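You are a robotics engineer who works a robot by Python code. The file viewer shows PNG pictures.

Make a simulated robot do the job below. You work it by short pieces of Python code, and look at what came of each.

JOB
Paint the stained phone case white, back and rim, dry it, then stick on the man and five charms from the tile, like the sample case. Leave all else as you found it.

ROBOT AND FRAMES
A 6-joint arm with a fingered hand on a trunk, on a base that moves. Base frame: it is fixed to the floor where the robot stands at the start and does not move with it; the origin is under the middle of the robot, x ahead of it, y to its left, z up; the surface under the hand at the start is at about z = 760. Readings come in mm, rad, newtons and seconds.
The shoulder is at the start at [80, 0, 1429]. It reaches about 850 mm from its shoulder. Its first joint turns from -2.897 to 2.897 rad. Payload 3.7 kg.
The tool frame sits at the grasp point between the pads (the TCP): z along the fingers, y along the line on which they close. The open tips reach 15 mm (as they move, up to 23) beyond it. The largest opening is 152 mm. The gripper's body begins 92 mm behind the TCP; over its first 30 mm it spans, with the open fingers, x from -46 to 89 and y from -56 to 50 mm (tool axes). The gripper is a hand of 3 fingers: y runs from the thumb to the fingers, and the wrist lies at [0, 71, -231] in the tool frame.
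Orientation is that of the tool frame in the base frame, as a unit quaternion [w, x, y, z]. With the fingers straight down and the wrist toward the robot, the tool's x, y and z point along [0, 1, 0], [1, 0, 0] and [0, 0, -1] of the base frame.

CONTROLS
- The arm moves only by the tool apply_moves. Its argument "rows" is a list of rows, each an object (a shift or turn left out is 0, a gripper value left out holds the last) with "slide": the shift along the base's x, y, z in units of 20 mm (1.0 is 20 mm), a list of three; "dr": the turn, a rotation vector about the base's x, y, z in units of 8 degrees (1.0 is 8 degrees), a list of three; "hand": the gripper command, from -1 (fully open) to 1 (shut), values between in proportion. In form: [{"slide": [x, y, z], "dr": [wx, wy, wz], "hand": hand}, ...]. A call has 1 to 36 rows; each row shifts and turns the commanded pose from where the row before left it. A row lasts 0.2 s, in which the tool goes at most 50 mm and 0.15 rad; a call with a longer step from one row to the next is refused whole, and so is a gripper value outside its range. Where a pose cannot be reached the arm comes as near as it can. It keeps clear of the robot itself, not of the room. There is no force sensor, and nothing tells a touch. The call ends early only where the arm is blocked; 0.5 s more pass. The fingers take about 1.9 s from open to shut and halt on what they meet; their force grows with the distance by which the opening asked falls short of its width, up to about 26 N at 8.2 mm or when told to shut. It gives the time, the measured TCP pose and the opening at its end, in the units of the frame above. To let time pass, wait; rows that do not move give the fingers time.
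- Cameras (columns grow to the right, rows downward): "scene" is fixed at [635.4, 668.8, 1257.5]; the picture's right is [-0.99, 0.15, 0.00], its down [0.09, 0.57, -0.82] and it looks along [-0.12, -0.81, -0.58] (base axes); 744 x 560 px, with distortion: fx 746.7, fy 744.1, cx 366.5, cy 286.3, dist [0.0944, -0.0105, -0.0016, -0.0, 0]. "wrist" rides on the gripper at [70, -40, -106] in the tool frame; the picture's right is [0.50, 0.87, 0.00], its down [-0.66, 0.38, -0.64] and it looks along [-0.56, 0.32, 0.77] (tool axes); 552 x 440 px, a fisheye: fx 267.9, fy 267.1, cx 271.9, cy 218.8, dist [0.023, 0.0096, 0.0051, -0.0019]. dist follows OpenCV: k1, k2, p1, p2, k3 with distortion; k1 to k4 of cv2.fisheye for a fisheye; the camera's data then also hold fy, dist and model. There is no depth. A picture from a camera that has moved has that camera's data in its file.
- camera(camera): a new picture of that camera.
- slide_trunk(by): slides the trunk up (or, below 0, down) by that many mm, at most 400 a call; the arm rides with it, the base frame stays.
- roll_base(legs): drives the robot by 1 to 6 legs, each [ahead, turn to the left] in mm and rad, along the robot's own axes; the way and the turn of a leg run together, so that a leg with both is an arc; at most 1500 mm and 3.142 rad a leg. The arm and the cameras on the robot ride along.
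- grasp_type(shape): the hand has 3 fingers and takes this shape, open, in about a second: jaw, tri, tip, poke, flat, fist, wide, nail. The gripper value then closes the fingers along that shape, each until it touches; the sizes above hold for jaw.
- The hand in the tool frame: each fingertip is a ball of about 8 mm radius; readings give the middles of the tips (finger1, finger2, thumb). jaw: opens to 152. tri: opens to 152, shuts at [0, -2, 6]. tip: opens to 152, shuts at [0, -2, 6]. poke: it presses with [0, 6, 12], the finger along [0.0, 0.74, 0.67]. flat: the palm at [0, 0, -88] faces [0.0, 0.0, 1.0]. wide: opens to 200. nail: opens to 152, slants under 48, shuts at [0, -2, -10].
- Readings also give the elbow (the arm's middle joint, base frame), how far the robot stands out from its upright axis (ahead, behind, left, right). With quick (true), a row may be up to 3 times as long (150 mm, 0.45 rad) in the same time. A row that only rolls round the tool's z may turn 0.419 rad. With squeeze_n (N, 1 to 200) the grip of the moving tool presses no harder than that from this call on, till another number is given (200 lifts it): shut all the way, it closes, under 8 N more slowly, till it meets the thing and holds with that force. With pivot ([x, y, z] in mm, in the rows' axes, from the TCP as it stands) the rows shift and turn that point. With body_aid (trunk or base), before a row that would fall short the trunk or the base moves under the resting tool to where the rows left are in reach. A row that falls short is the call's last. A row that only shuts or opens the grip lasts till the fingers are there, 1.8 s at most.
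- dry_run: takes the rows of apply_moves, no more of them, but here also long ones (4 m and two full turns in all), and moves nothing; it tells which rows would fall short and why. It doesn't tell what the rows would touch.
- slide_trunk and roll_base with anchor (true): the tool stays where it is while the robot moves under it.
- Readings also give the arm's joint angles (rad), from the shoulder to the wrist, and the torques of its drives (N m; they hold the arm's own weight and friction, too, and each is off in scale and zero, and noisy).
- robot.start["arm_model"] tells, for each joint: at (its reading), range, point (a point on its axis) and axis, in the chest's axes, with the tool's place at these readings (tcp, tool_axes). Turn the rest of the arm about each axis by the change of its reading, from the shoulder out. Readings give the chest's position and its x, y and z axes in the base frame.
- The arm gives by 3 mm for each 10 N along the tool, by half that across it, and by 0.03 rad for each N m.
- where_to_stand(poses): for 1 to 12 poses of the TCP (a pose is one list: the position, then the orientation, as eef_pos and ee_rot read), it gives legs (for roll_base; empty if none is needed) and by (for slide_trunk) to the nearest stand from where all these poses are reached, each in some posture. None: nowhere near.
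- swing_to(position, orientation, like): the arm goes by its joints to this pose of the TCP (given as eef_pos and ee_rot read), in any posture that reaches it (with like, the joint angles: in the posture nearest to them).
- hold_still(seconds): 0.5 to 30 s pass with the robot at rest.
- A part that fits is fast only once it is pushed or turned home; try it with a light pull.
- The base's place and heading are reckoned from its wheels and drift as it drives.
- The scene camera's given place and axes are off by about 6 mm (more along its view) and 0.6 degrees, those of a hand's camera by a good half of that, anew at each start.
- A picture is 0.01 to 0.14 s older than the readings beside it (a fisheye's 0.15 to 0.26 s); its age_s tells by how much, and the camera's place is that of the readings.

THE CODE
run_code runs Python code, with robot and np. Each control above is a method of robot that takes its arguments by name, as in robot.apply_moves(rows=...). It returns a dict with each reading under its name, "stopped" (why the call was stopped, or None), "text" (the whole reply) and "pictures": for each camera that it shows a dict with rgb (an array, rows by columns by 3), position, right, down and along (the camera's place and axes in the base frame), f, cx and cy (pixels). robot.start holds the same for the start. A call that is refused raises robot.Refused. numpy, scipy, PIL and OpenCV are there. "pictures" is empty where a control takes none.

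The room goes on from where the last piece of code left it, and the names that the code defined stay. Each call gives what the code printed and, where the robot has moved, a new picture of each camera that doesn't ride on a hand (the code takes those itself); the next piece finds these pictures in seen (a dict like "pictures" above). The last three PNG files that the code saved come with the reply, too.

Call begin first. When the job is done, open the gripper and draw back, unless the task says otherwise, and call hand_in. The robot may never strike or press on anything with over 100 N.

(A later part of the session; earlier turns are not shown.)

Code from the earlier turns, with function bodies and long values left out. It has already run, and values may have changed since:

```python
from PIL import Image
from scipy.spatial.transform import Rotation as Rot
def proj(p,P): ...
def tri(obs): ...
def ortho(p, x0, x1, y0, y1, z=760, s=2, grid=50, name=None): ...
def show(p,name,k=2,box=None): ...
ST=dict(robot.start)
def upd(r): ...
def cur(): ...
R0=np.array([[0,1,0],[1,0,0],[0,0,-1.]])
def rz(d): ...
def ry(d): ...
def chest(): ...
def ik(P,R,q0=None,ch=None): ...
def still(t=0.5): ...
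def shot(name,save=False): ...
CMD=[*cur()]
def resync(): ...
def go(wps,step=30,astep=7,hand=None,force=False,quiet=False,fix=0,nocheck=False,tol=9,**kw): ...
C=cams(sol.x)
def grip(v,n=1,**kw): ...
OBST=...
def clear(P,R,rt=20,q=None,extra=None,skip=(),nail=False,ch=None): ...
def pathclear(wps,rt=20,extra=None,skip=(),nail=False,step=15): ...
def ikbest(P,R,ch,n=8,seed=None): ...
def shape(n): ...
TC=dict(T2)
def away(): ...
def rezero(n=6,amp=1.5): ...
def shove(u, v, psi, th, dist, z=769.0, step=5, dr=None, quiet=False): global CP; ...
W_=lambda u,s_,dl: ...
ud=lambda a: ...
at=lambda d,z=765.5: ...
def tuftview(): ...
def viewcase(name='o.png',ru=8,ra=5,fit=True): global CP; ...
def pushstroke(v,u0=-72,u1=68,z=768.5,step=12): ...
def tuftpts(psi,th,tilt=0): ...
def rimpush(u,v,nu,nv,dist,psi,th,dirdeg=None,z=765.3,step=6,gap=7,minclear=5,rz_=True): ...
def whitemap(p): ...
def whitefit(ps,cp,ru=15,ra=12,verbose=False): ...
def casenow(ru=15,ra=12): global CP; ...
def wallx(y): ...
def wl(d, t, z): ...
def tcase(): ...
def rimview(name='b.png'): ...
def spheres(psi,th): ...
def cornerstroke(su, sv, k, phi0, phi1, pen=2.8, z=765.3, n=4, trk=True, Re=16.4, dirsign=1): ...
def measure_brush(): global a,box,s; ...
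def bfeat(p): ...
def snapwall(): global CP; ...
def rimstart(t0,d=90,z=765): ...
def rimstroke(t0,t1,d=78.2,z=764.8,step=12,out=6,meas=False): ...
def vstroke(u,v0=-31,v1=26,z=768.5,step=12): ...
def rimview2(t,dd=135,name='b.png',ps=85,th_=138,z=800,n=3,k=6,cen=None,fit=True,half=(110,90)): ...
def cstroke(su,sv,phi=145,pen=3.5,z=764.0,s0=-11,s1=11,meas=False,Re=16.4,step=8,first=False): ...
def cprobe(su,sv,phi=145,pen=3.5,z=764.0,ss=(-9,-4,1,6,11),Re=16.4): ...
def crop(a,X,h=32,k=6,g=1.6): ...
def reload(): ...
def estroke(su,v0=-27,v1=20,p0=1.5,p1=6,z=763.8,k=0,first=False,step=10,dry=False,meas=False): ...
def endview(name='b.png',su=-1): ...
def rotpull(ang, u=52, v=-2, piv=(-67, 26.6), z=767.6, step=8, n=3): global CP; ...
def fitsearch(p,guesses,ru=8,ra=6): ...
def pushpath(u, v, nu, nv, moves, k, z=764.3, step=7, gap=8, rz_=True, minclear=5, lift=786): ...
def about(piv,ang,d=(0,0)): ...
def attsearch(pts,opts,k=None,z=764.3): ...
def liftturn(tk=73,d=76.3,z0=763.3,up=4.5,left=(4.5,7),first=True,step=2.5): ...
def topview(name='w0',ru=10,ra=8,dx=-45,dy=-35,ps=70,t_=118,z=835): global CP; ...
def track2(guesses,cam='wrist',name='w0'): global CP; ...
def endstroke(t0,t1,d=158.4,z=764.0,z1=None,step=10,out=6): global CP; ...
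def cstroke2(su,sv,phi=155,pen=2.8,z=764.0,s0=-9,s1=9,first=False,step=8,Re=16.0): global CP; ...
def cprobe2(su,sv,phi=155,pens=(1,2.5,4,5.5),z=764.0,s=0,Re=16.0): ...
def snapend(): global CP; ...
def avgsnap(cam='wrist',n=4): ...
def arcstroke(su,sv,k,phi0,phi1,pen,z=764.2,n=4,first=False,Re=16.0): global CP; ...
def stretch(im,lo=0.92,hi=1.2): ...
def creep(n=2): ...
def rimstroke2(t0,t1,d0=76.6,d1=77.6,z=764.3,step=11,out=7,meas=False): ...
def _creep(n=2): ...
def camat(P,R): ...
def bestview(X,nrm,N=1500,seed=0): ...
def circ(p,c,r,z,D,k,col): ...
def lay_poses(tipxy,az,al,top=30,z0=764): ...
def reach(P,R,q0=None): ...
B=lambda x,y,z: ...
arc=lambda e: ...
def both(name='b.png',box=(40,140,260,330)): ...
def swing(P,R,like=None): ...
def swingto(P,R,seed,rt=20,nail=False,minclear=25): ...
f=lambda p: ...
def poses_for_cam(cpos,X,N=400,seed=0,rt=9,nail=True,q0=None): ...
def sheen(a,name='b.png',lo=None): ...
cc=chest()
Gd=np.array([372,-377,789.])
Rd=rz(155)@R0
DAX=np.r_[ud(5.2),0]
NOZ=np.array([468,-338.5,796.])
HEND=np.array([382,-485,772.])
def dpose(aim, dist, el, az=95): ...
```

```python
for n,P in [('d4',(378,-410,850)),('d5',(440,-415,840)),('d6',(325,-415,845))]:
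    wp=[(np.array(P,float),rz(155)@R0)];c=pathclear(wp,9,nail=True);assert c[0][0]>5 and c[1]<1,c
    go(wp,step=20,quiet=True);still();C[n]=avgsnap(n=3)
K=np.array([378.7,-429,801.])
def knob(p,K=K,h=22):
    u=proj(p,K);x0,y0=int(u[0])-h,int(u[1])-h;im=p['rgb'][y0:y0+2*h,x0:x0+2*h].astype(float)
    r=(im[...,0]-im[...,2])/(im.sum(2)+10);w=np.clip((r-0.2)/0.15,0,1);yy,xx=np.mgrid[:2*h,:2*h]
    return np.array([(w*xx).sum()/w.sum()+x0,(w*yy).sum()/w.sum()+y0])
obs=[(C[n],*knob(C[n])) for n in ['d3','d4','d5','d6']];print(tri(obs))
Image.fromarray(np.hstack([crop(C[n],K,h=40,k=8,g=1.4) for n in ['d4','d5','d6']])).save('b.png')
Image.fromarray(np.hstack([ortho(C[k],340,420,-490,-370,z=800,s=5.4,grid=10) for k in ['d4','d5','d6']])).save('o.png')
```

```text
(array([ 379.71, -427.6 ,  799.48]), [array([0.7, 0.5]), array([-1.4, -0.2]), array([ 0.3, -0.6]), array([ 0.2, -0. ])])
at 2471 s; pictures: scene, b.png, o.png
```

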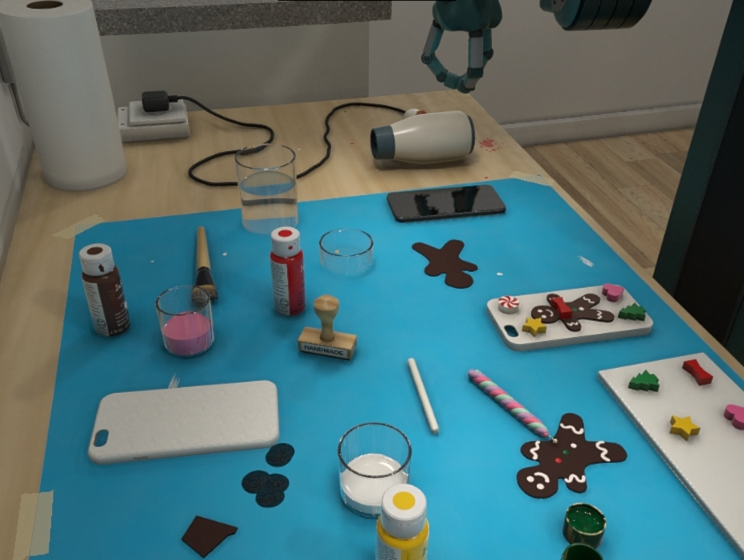

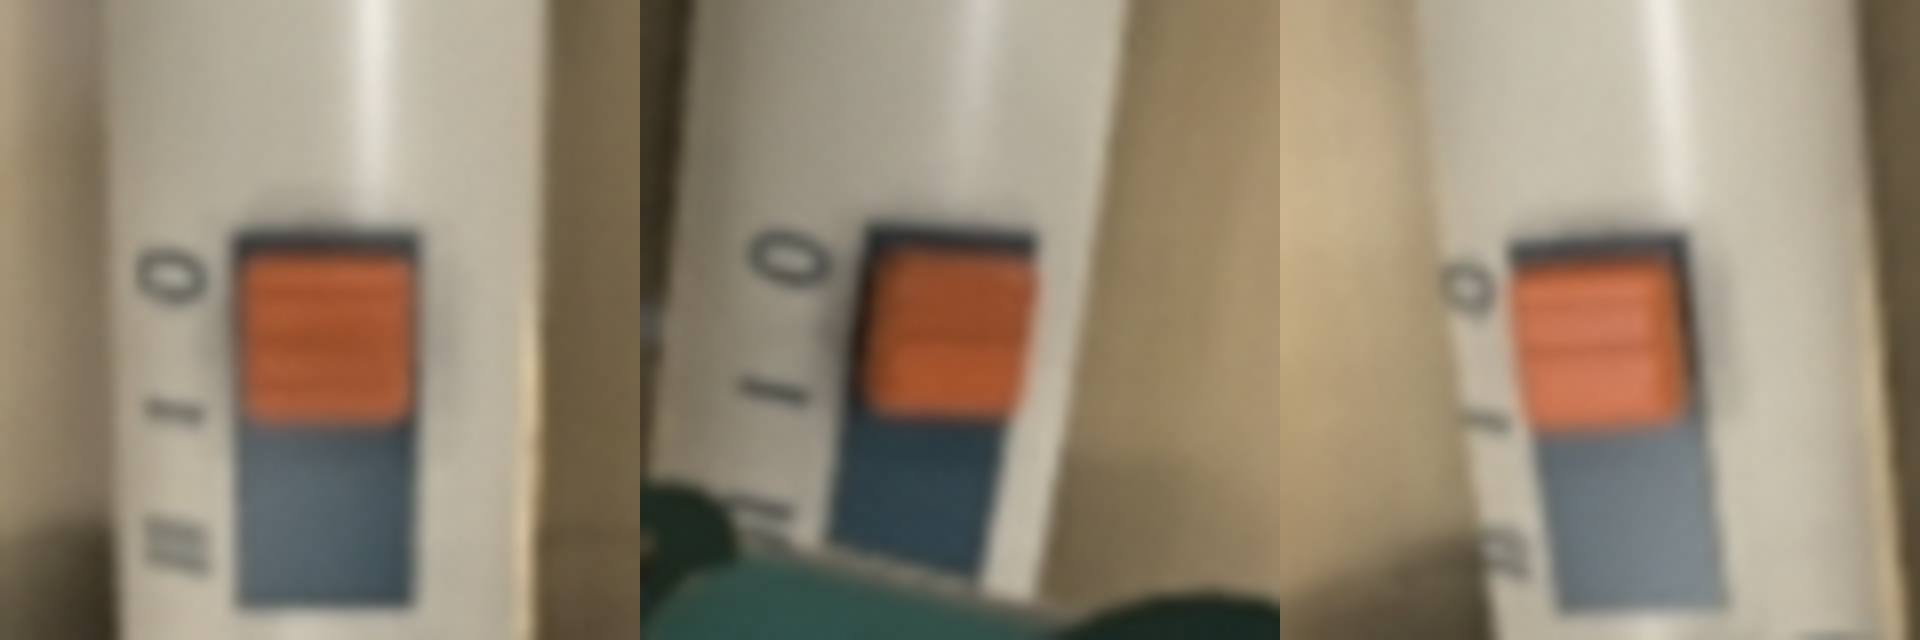

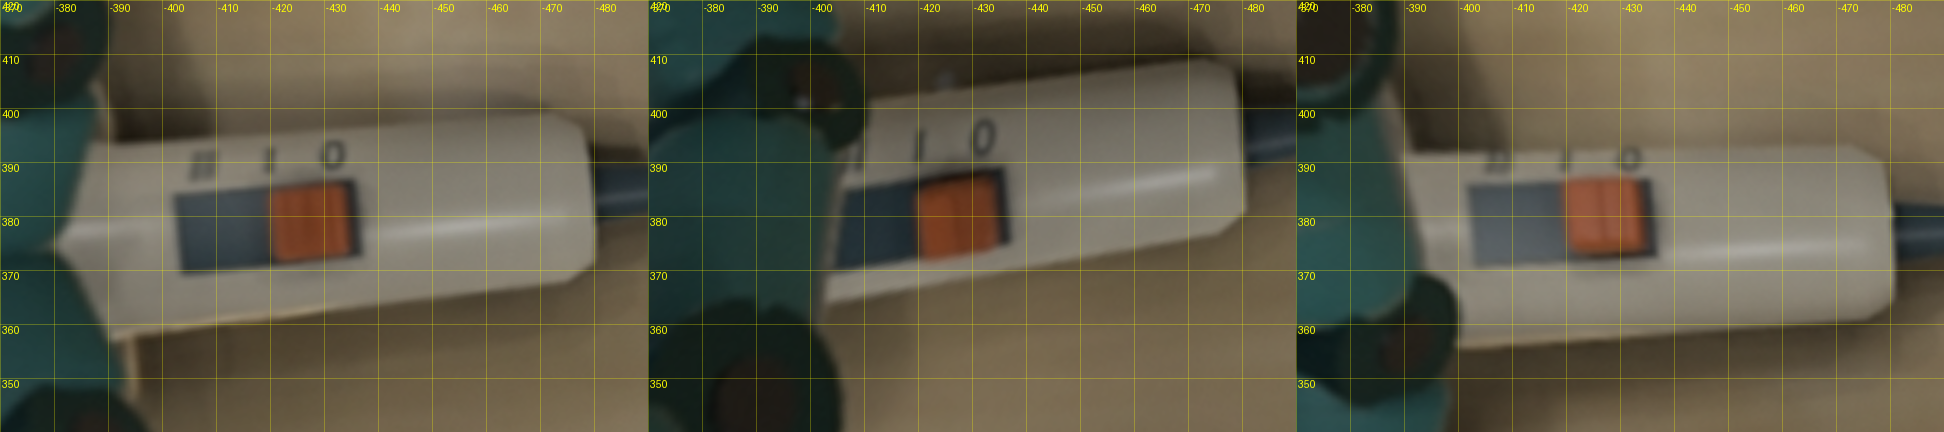

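```python
go([(np.array([380,-440,930.]),rz(155)@R0)],step=25,quiet=True)
shape('tri');grip(1,1,squeeze_n=25);print(ST['fingertips'])
F2=np.array(ST['fingertips'][1]);HD=np.r_[ud(95.5),0.14];HD/=np.linalg.norm(HD[:2])
Kn=np.array([379.7,-427.3,800.5])
def fpose(c,f=F2,R=Rd): return (np.asarray(c,float)-R@f,R)
c0_=Kn-HD*(6.5+6)+[0,0,6.8];print(c0_)
go([fpose(c0_-HD*5+[0,0,40]),(*fpose(c0_-HD*5+[0,0,8]),8)],step=20,quiet=True);rezero(4)
go([(*fpose(c0_-HD*5),3),(*fpose(c0_-HD*1),3)],quiet=True);a=shot('x');t0=np.array(ST['joint torques'])
go([fpose(c0_+HD*9.5)],step=2,quiet=True);b=shot('x');print(cur()[0]+cur()[1]@F2,np.array(ST['joint torques'])-t0)
go([fpose(c0_+HD*6+[0,0,3]),fpose(c0_+HD*10+[0,0,25]),(np.array([378,-405,852.]),Rd)],step=8,quiet=True);c=shot('d7')
Image.fromarray(np.hstack([crop(p,K,h=64,k=5,g=1.4) for p in [a,b,c]])).save('b.png')
```

```text
tri 146.2 [[68.3, 38.9, 7.9], [-70.0, 40.9, 7.6], [-0.4, -81.8, 7.5]]
[[8.5, 4.7, 7.2], [-9.0, 5.4, 7.0], [0.0, -6.2, 6.7]]
[ 380.9  -439.74  805.55]
rezero [-1.04 -0.19  0.58] [-0.04 -0.16  0.09] sd [0.29 1.02 0.35]
[ 379.21 -430.97  808.19] [ 0.03 -3.    0.06 -1.14 -0.25 -0.4   0.04]
at 2489 s; pictures: scene, b.png
```

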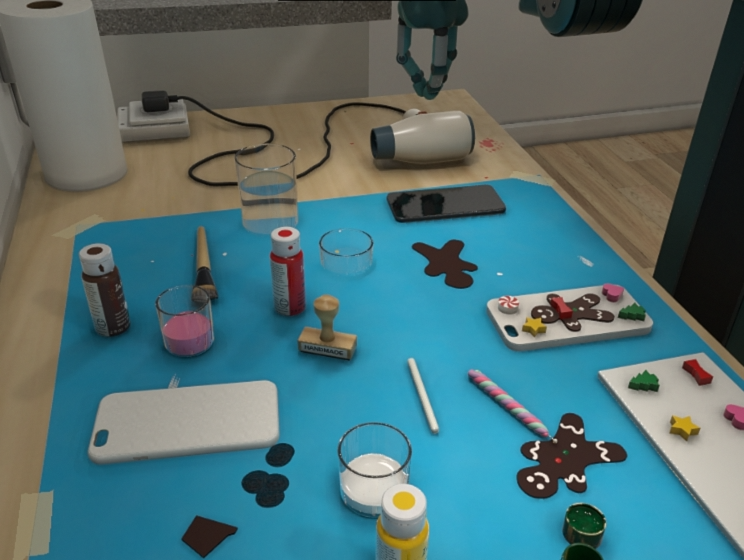

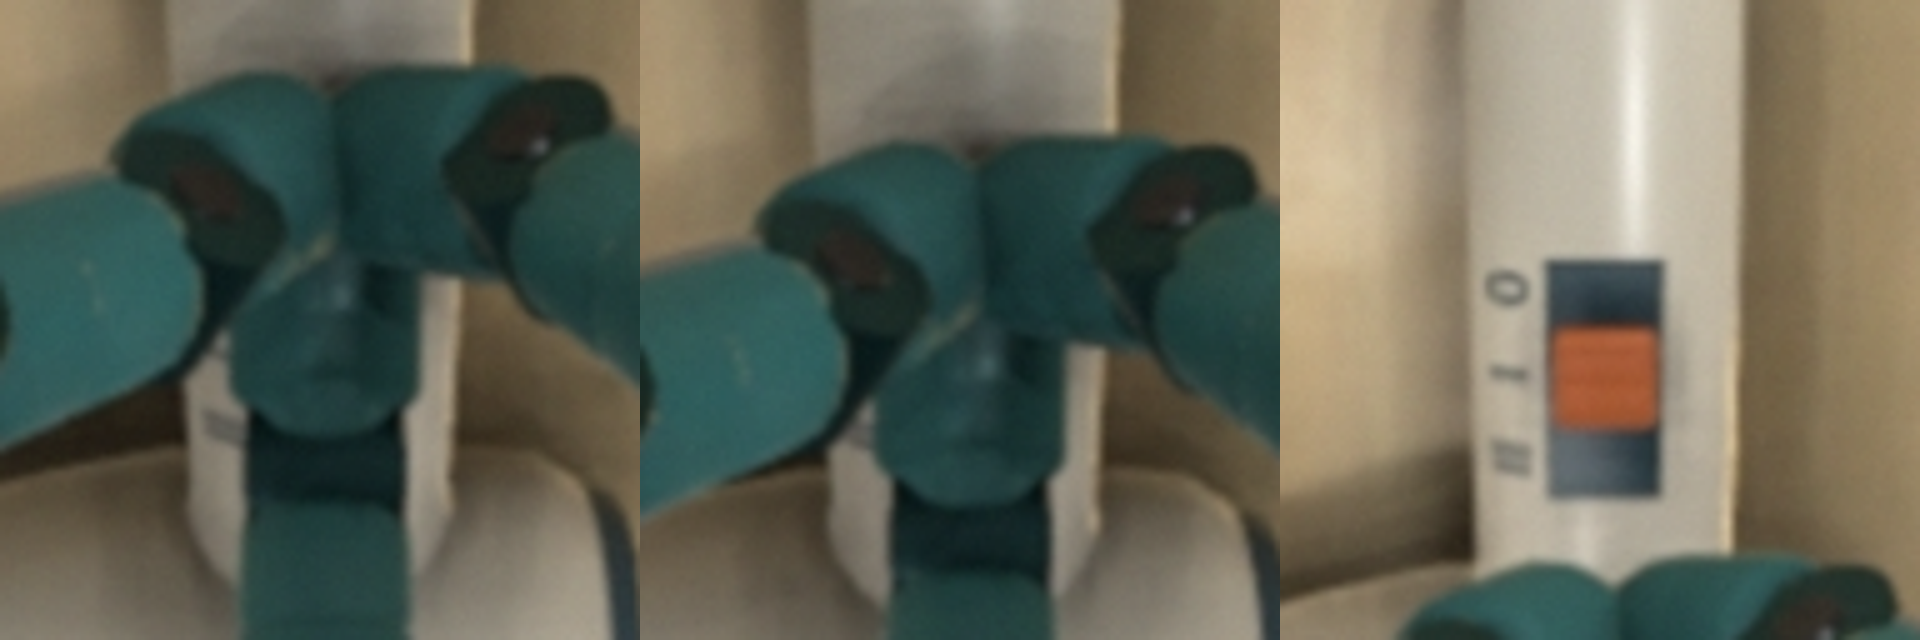

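```python
wp=[(np.array([400,-400,900.]),Rd),(np.array([540,-340,860.]),rz(215)@R0)];c=pathclear(wp,9);print(c[:2])
if c[0][0]>5 and c[1]<1: go(wp,step=25,quiet=True)
still();a=avgsnap(n=3);s=avgsnap('scene');show(a,'w0.png')
g_=lambda p,box,k:np.array(Image.fromarray(np.clip(p['rgb']*1.4,0,255).astype(np.uint8)).crop(box).resize(((box[2]-box[0])*k,(box[3]-box[1])*k),Image.BICUBIC))
Image.fromarray(np.vstack([np.hstack([g_(p,(355,95,490,175),7),g_(p,(100,75,235,155),7)]) for p in [C['s0'],s]])).save('b.png')
```

```text
((np.float64(16.0), 'dryer', 16, array([ 384., -404.,  864.])), np.float64(0.0))
at 2493 s; pictures: scene, w0.png, b.png
```

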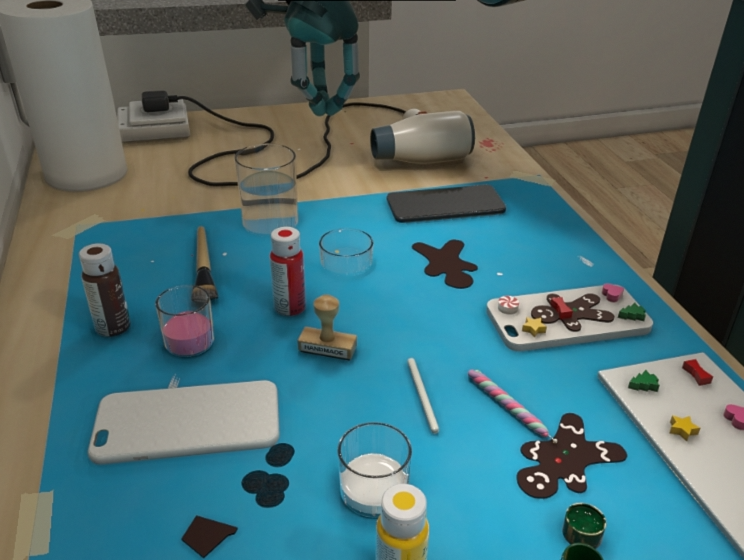

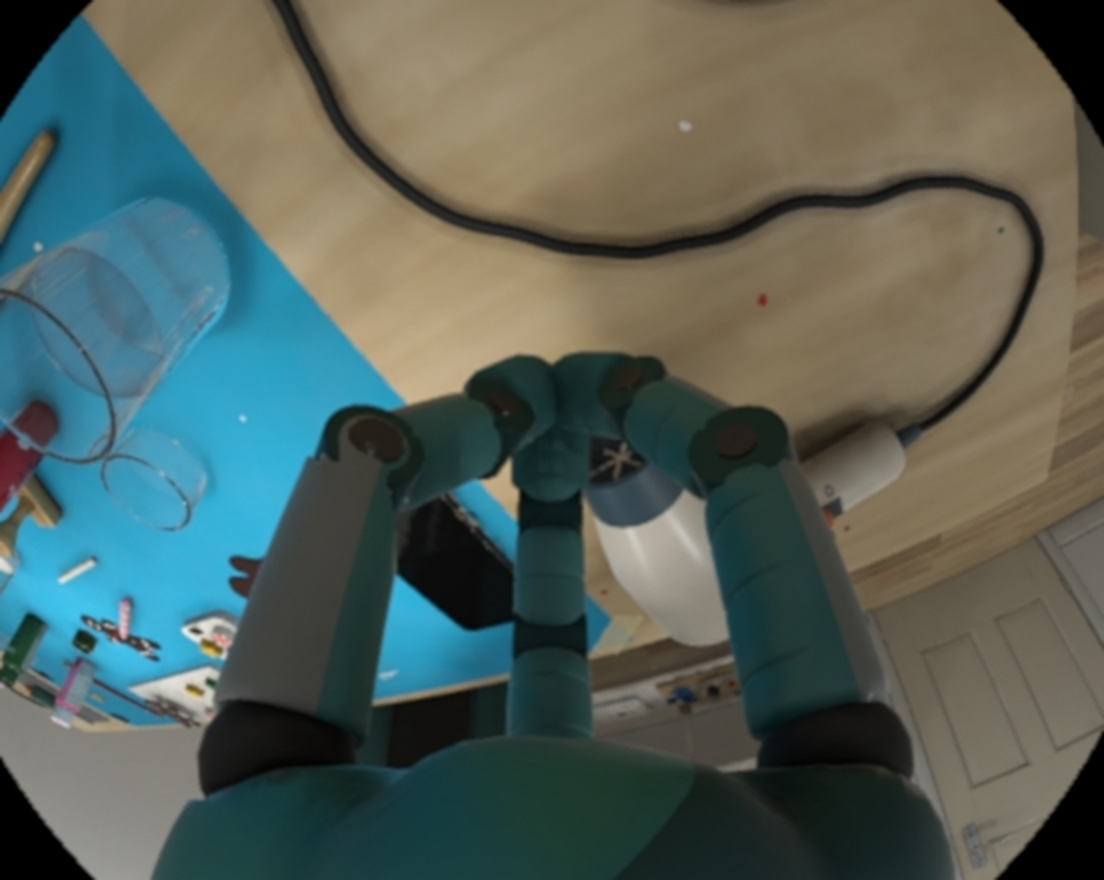

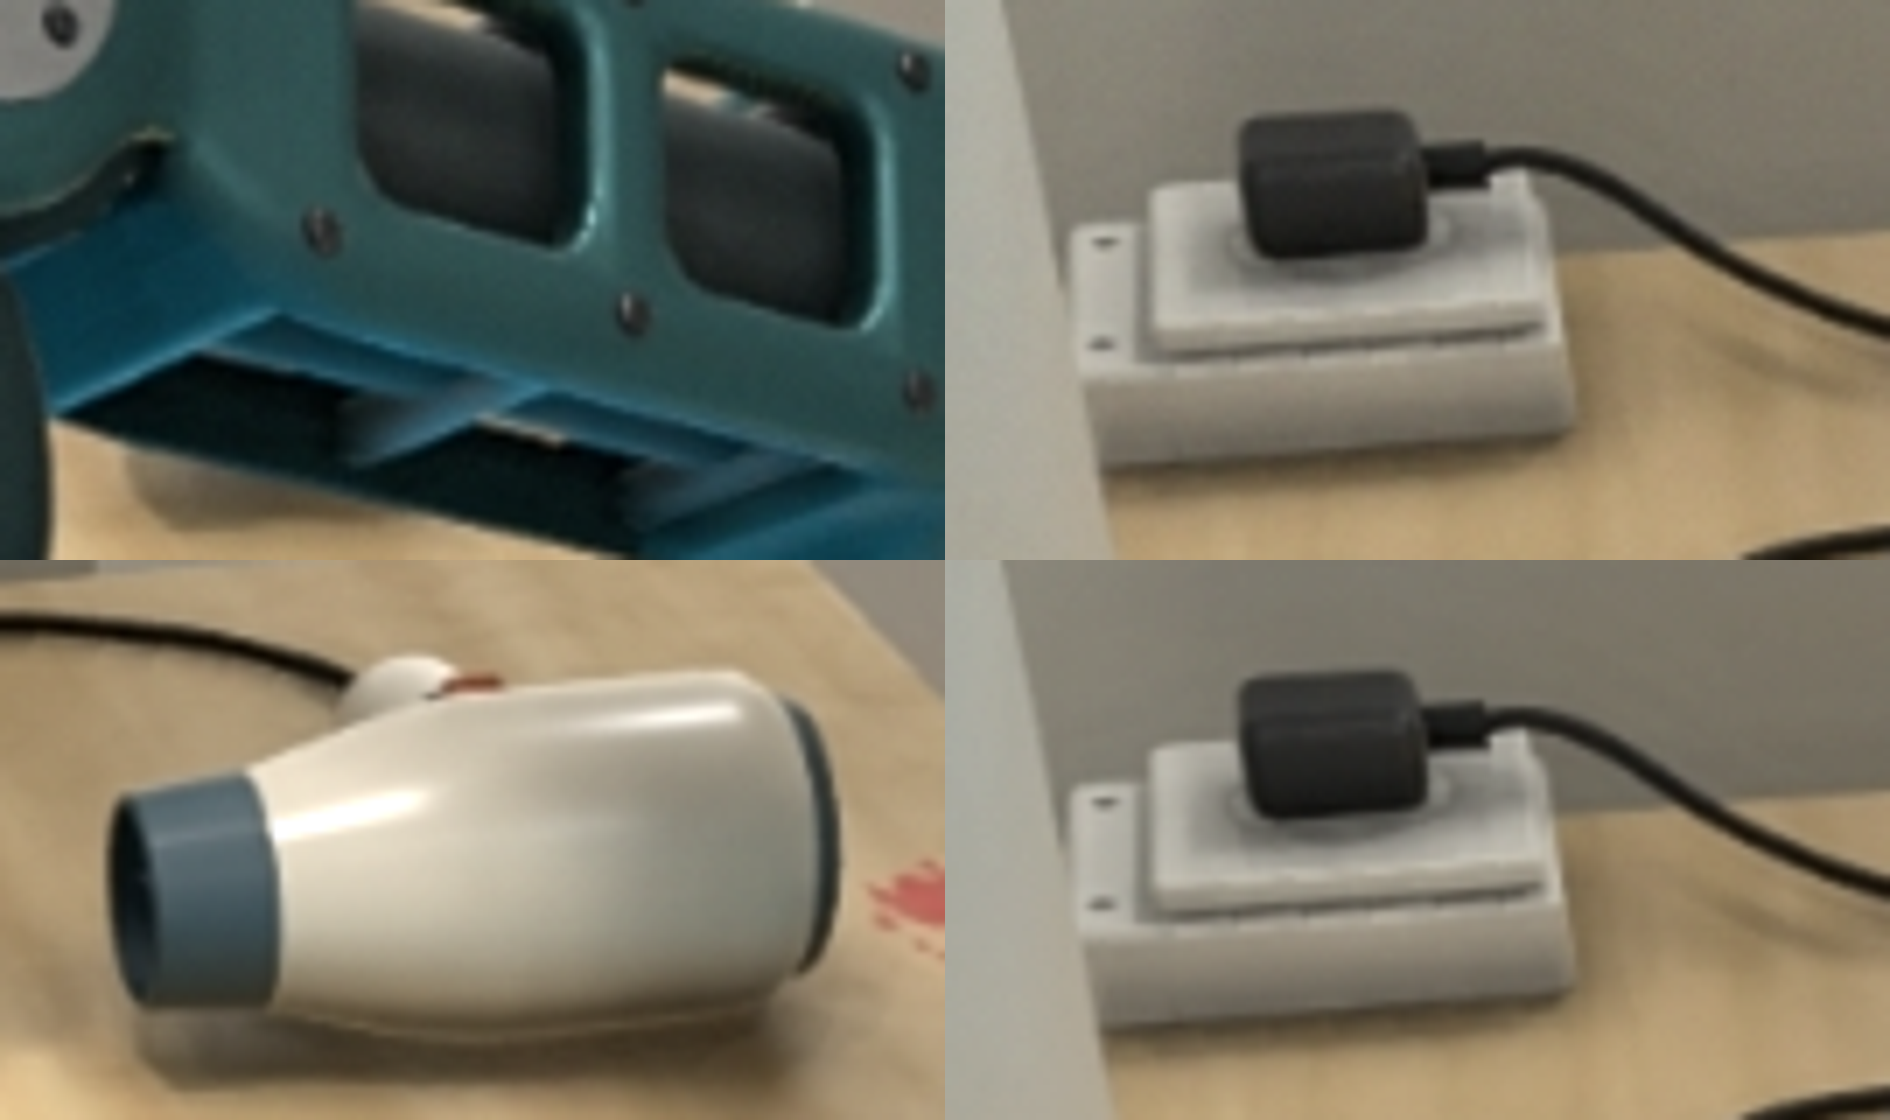

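```python
wp=[(np.array([600,-400,900.]),rz(215)@R0),(np.array([680,-480,870.]),rz(200)@R0)];c=pathclear(wp,9);print(c[:2]);assert c[0][0]>5 and c[1]<1
go(wp,step=25,quiet=True);still();a=avgsnap(n=3);C['sock']=a;show(a,'w0.png');Image.fromarray(crop(a,np.array([790,-510,795]),h=80,k=7,g=1.3)).save('b.png')
```

```text
((np.float64(52.7), 'socket', 21, array([ 680., -480.,  870.])), np.float64(44.4))
Traceback (most recent call last):
  File "code287", line 1, in <module>
    wp=[(np.array([600,-400,900.]),rz(215)@R0),(np.array([680,-480,870.]),rz(200)@R0)];c=pathclear(wp,9);print(c[:2]);assert c[0][0]>5 and c[1]<1
                                                                                                                             ^^^^^^^^^^^^^^^^^^^^
AssertionError
at 2493 s; pictures: none, as the robot has not moved
```

```python
def findview(X,dists=(150,230),N=2500,seed=0,rt=9,nail=False,minel=45,zmin=800,dirn=None):
    rng=np.random.default_rng(seed);out=[];qn=np.array(ST['joint angles'])
    for i in range(N):
        el=np.radians(rng.uniform(minel,90));az=rng.uniform(0,2*np.pi) if dirn is None else np.radians(dirn+rng.uniform(-25,25))
        cpos=X+rng.uniform(*dists)*np.array([np.cos(el)*np.cos(az),np.cos(el)*np.sin(az),np.sin(el)])
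        R=Rot.from_rotvec(np.r_[rng.uniform(-45,45,2),0],degrees=True).as_matrix()@rz(rng.uniform(0,360))@R0
        P=cpos-R@TC['position'];u=proj(camat(P,R),X)
        if not(170<u[0]<380 and 60<u[1]<120) or P[2]<zmin: continue
        q,e=ik(P,R,qn)
        if e>0.5: continue
        c=clear(P,R,rt,q,nail=nail)
        if c[0]>15: out.append((np.abs(q-qn).max(),P,R,q,c))
    out.sort(key=lambda x:x[0]);return out
def goview(X,rt=9,nail=False,**kw):
    o=findview(np.asarray(X,float),rt=rt,nail=nail,**kw);print(len(o))
    for _,P,R,q,c in o[:12]:
        zt=max(P[2],CMD[0][2],900);wp=[(np.r_[CMD[0][:2],zt],CMD[1]),(np.r_[P[:2],zt],R),(P,R)];cc=pathclear(wp,rt,nail=nail)
        if cc[0][0]>10 and cc[1]<0.5:
            go(wp,step=25,quiet=True);still();return avgsnap(n=3)
    raise Exception('no view')
a=goview((790,-510,795),dists=(170,260));C['sock']=a;show(a,'w0.png');Image.fromarray(crop(a,np.array([790,-510,795]),h=80,k=7,g=1.3)).save('b.png')
```

```text
5
at 2496 s; pictures: scene, w0.png, b.png
```

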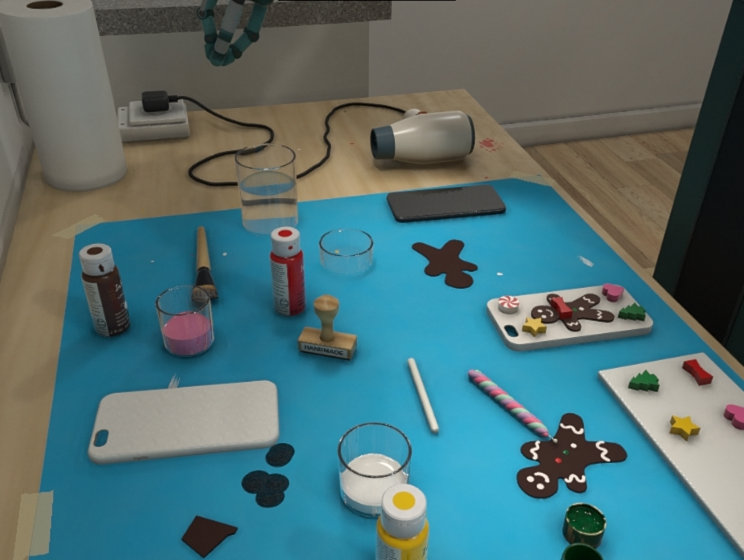

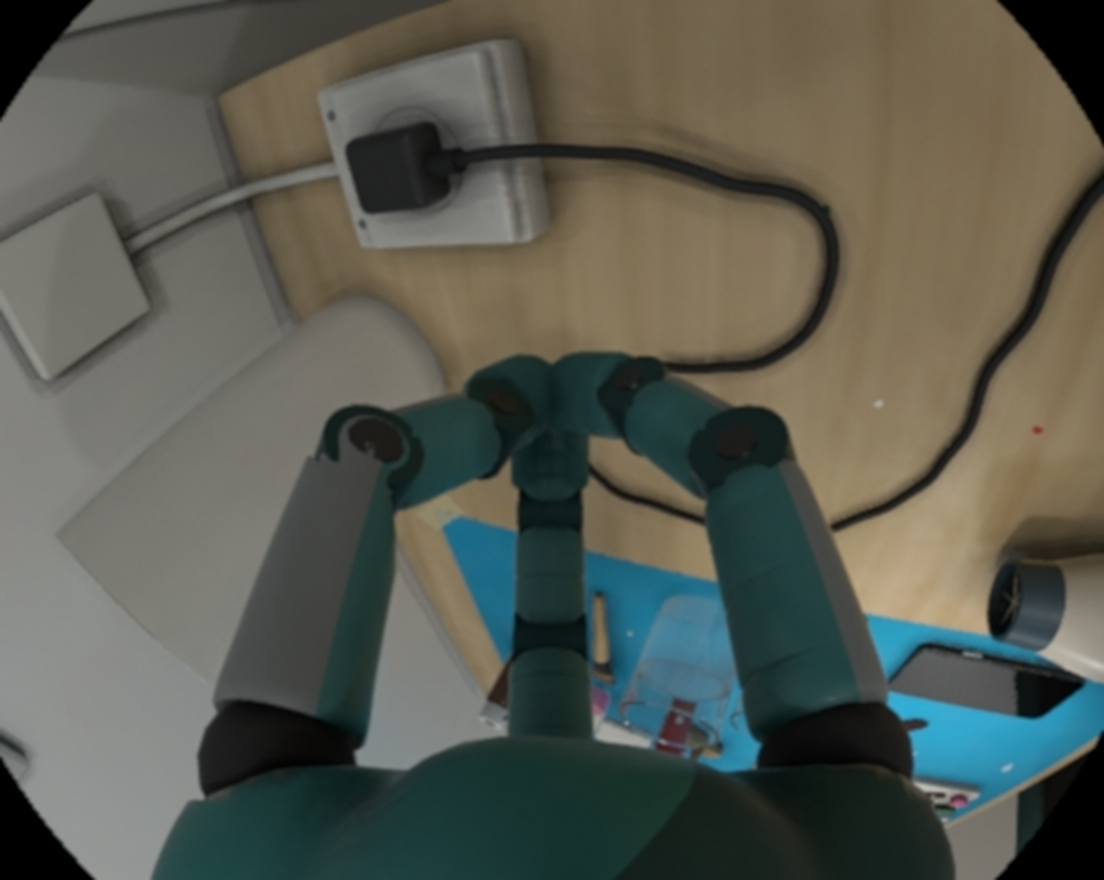

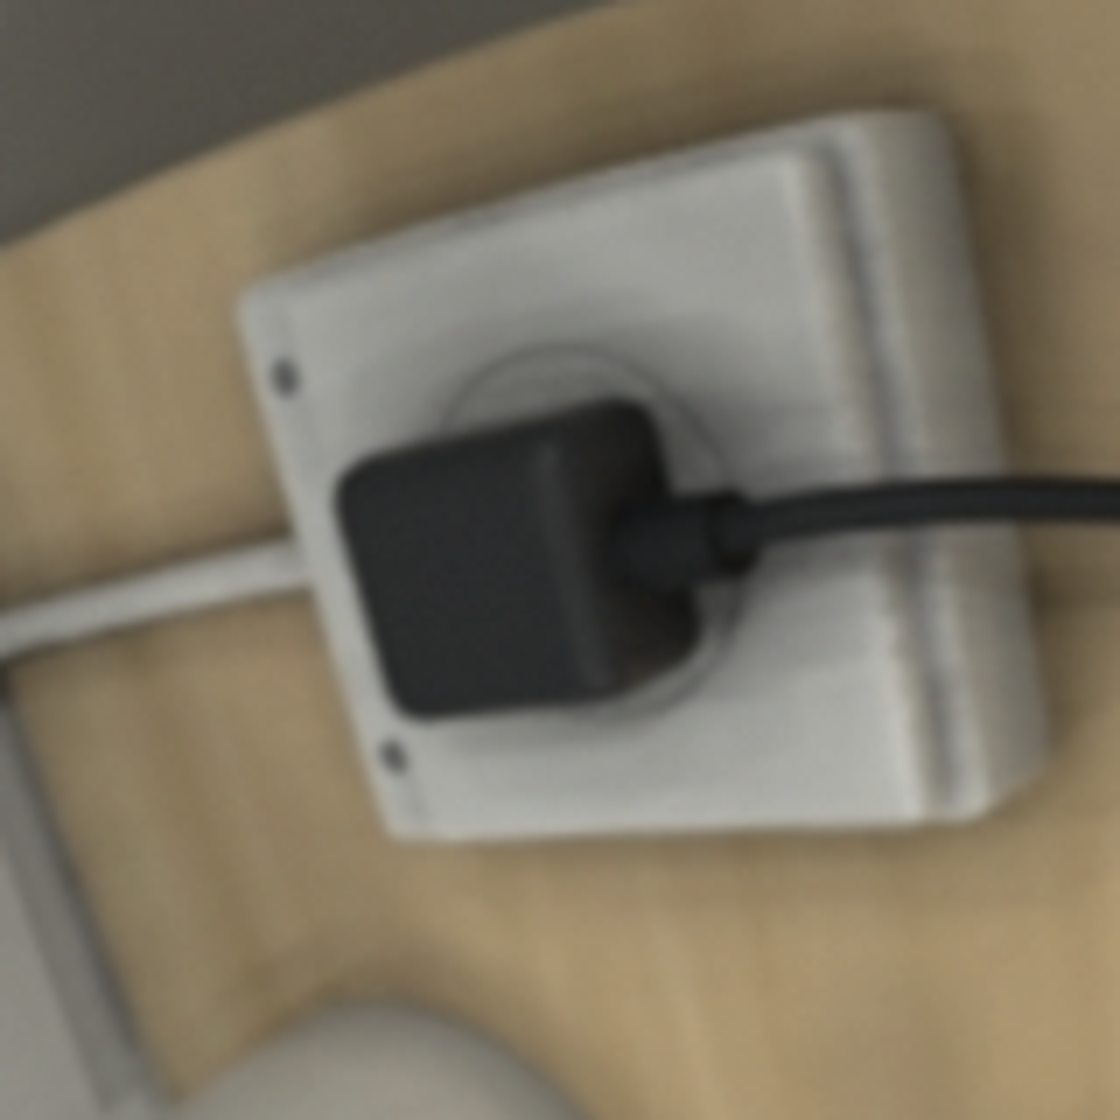

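```python
Gd=np.array([374.2,-377.5,789.]);Rd=rz(155.4)@R0
wp=[(np.r_[CMD[0][:2],930],CMD[1]),(np.array([480,-390,930.]),rz(170)@R0),(Gd+[0,0,100],Rd)];c=pathclear(wp,9);print(c[:2]);assert c[0][0]>5 and c[1]<1
go(wp,step=30,quiet=True);grip(-1,1);go([(Gd+[0,0,55],Rd)],step=15,fix=1,quiet=True);a=shot('x')
go([(Gd,Rd)],step=8,quiet=True);b=shot('x');print(ST['fingertips'],cur()[0])
Image.fromarray(np.hstack([np.array(Image.fromarray(np.clip(p['rgb']*1.3,0,255).astype(np.uint8)).resize((938,748),Image.BICUBIC)) for p in (a,b)])).save('b.png')
```

```text
((np.float64(41.0), 'dryer', 11, array([ 374., -377.,  889.])), np.float64(0.0))
[[71.9, 41.4, 6.6], [-72.7, 42.7, 5.9], [0.6, -84.1, 6.0]] [ 375.8 -379.5  789.3]
at 2506 s; pictures: scene, b.png
```

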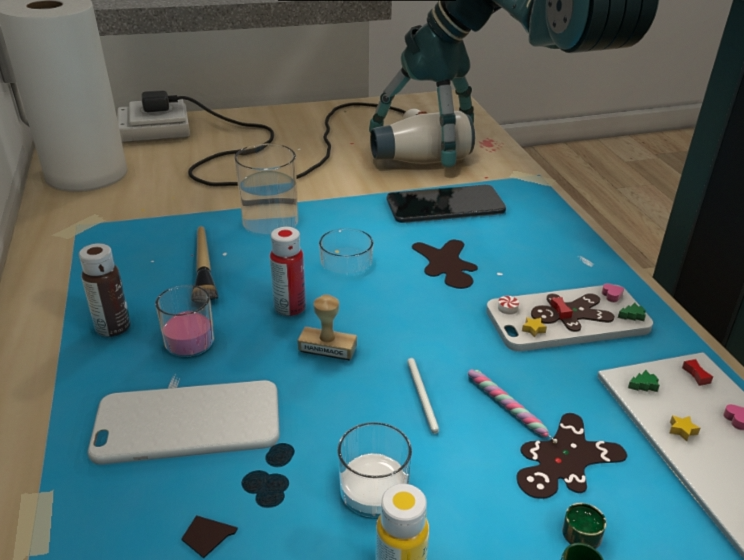

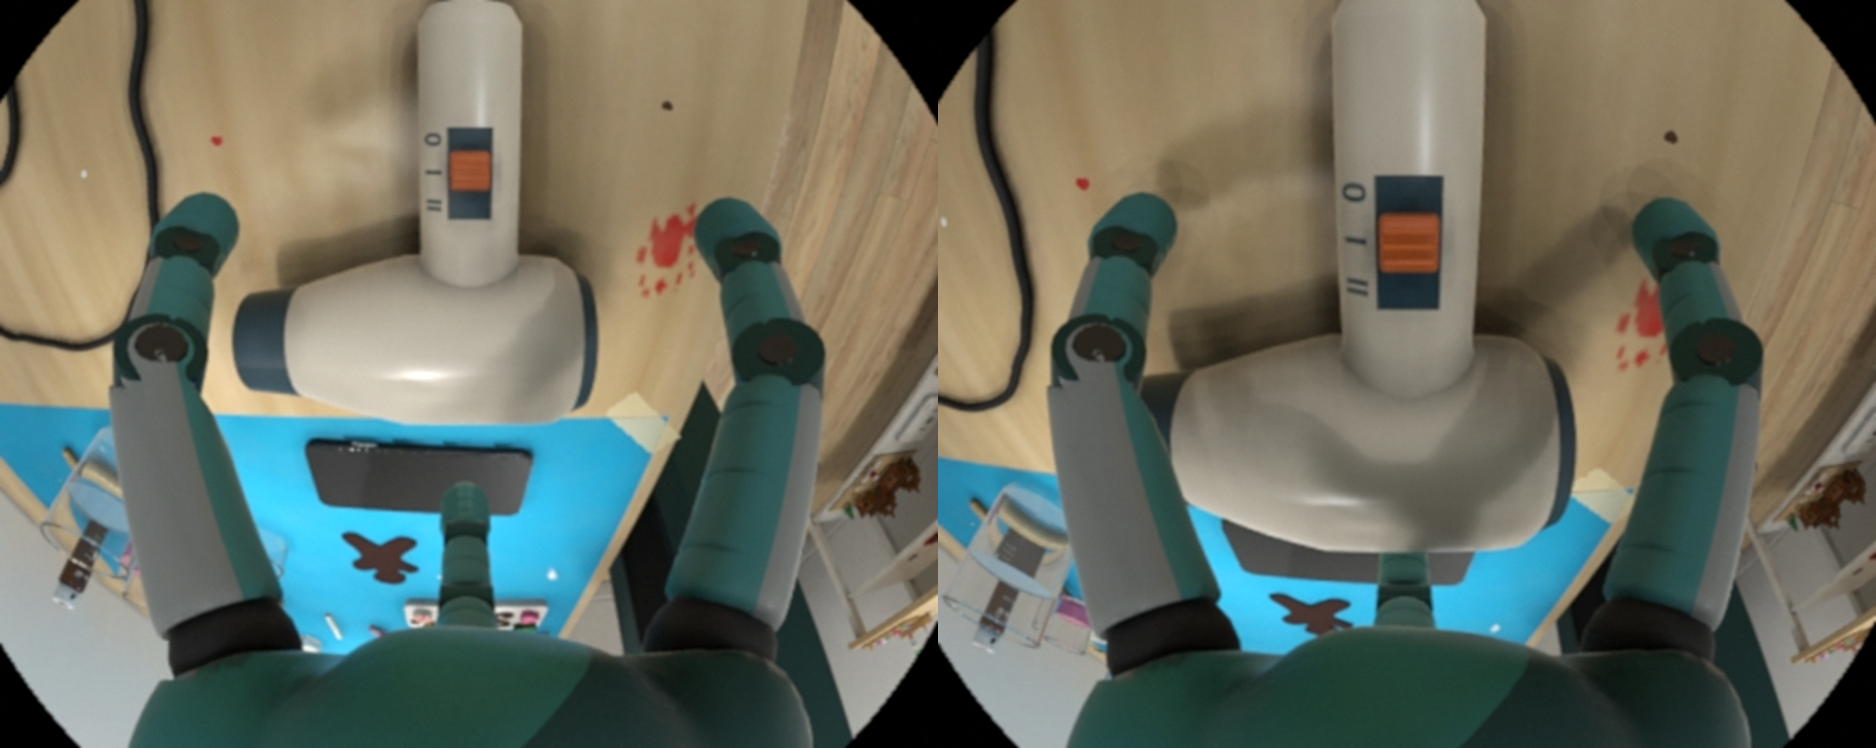

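```python
go([(Gd+[0,1,-2],Rd)],step=4,quiet=True)
grip(1,1,squeeze_n=6);print(ST['finger_gap'],ST['fingertips'])
for i in range(3): grip(1,4);print(ST['finger_gap'],ST['fingertips'])
a=shot('x');grip(1,3,squeeze_n=26);print(ST['finger_gap'],ST['fingertips'],cur()[0]);PG=CMD[0].copy()
b=shot('dg0');go([(CMD[0]+[0,0,15],None)],step=4,quiet=True);c=shot('dg1');print(ST['finger_gap'],ST['fingertips'],cur()[0])
Image.fromarray(np.hstack([np.array(Image.fromarray(np.clip(p['rgb']*1.3,0,255).astype(np.uint8)).crop((110,0,440,400)).resize((660,800),Image.BICUBIC)) for p in (a,b,c)])).save('b.png')
```

```text
66.9 [[22.5, 13.9, 5.8], [-60.9, 34.7, 7.2], [0.2, -34.2, 5.7]]
57.5 [[22.2, 12.1, 6.4], [-58.2, 33.8, 6.6], [-0.2, -26.2, 6.3]]
57.3 [[22.2, 12.1, 6.4], [-58.2, 33.8, 6.6], [-0.2, -26.2, 6.3]]
57.3 [[22.2, 12.1, 6.4], [-58.2, 33.8, 6.6], [-0.2, -26.2, 6.3]]
49.3 [[12.8, 6.8, 2.8], [-52.6, 31.6, 5.9], [-1.0, -17.2, 2.5]] [ 375.7 -377.3  786.6]
47.1 [[12.8, 6.8, 2.8], [-52.6, 31.6, 5.9], [-1.0, -17.2, 2.5]] [ 376.9 -376.7  802.3]
at 2519 s; pictures: scene, b.png
```

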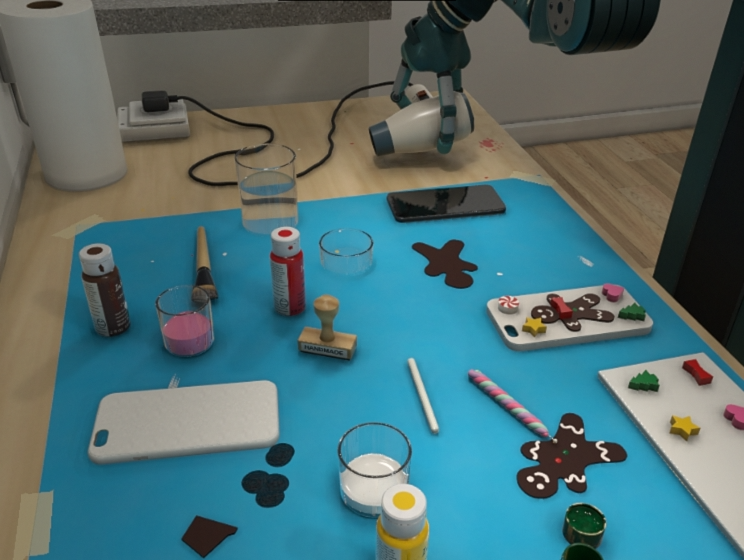

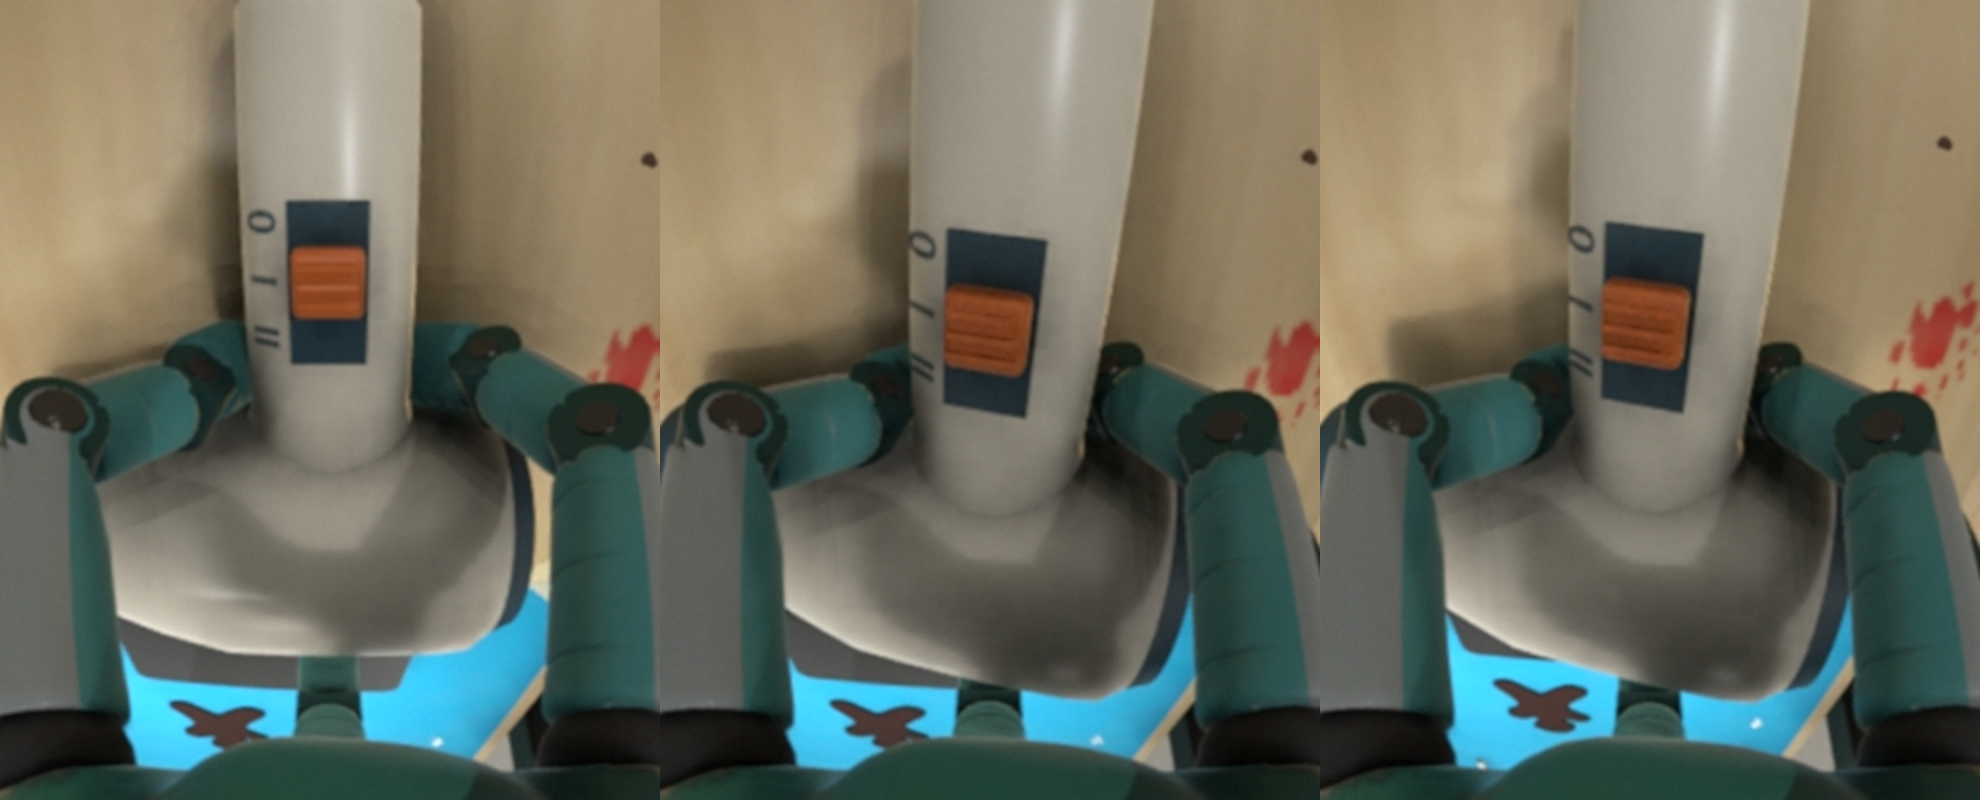

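```python
go([(CMD[0]+[0,0,25],None)],step=8,quiet=True);still();s=avgsnap('scene');a=shot('dg2',True);C['dg2s']=s
Image.fromarray(np.clip(s['rgb']*1.3,0,255).astype(np.uint8)).crop((340,20,500,170)).resize((1280,1200),Image.BICUBIC).save('b.png');print(ST['finger_gap'],ST['fingertips'],cur()[0])
```

```text
38.9 [[7.9, 4.9, 2.3], [-42.1, 24.2, 2.9], [-0.9, -13.6, 2.0]] [ 375.5 -374.8  828.7]
at 2522 s; pictures: scene, dg2.png, b.png
```

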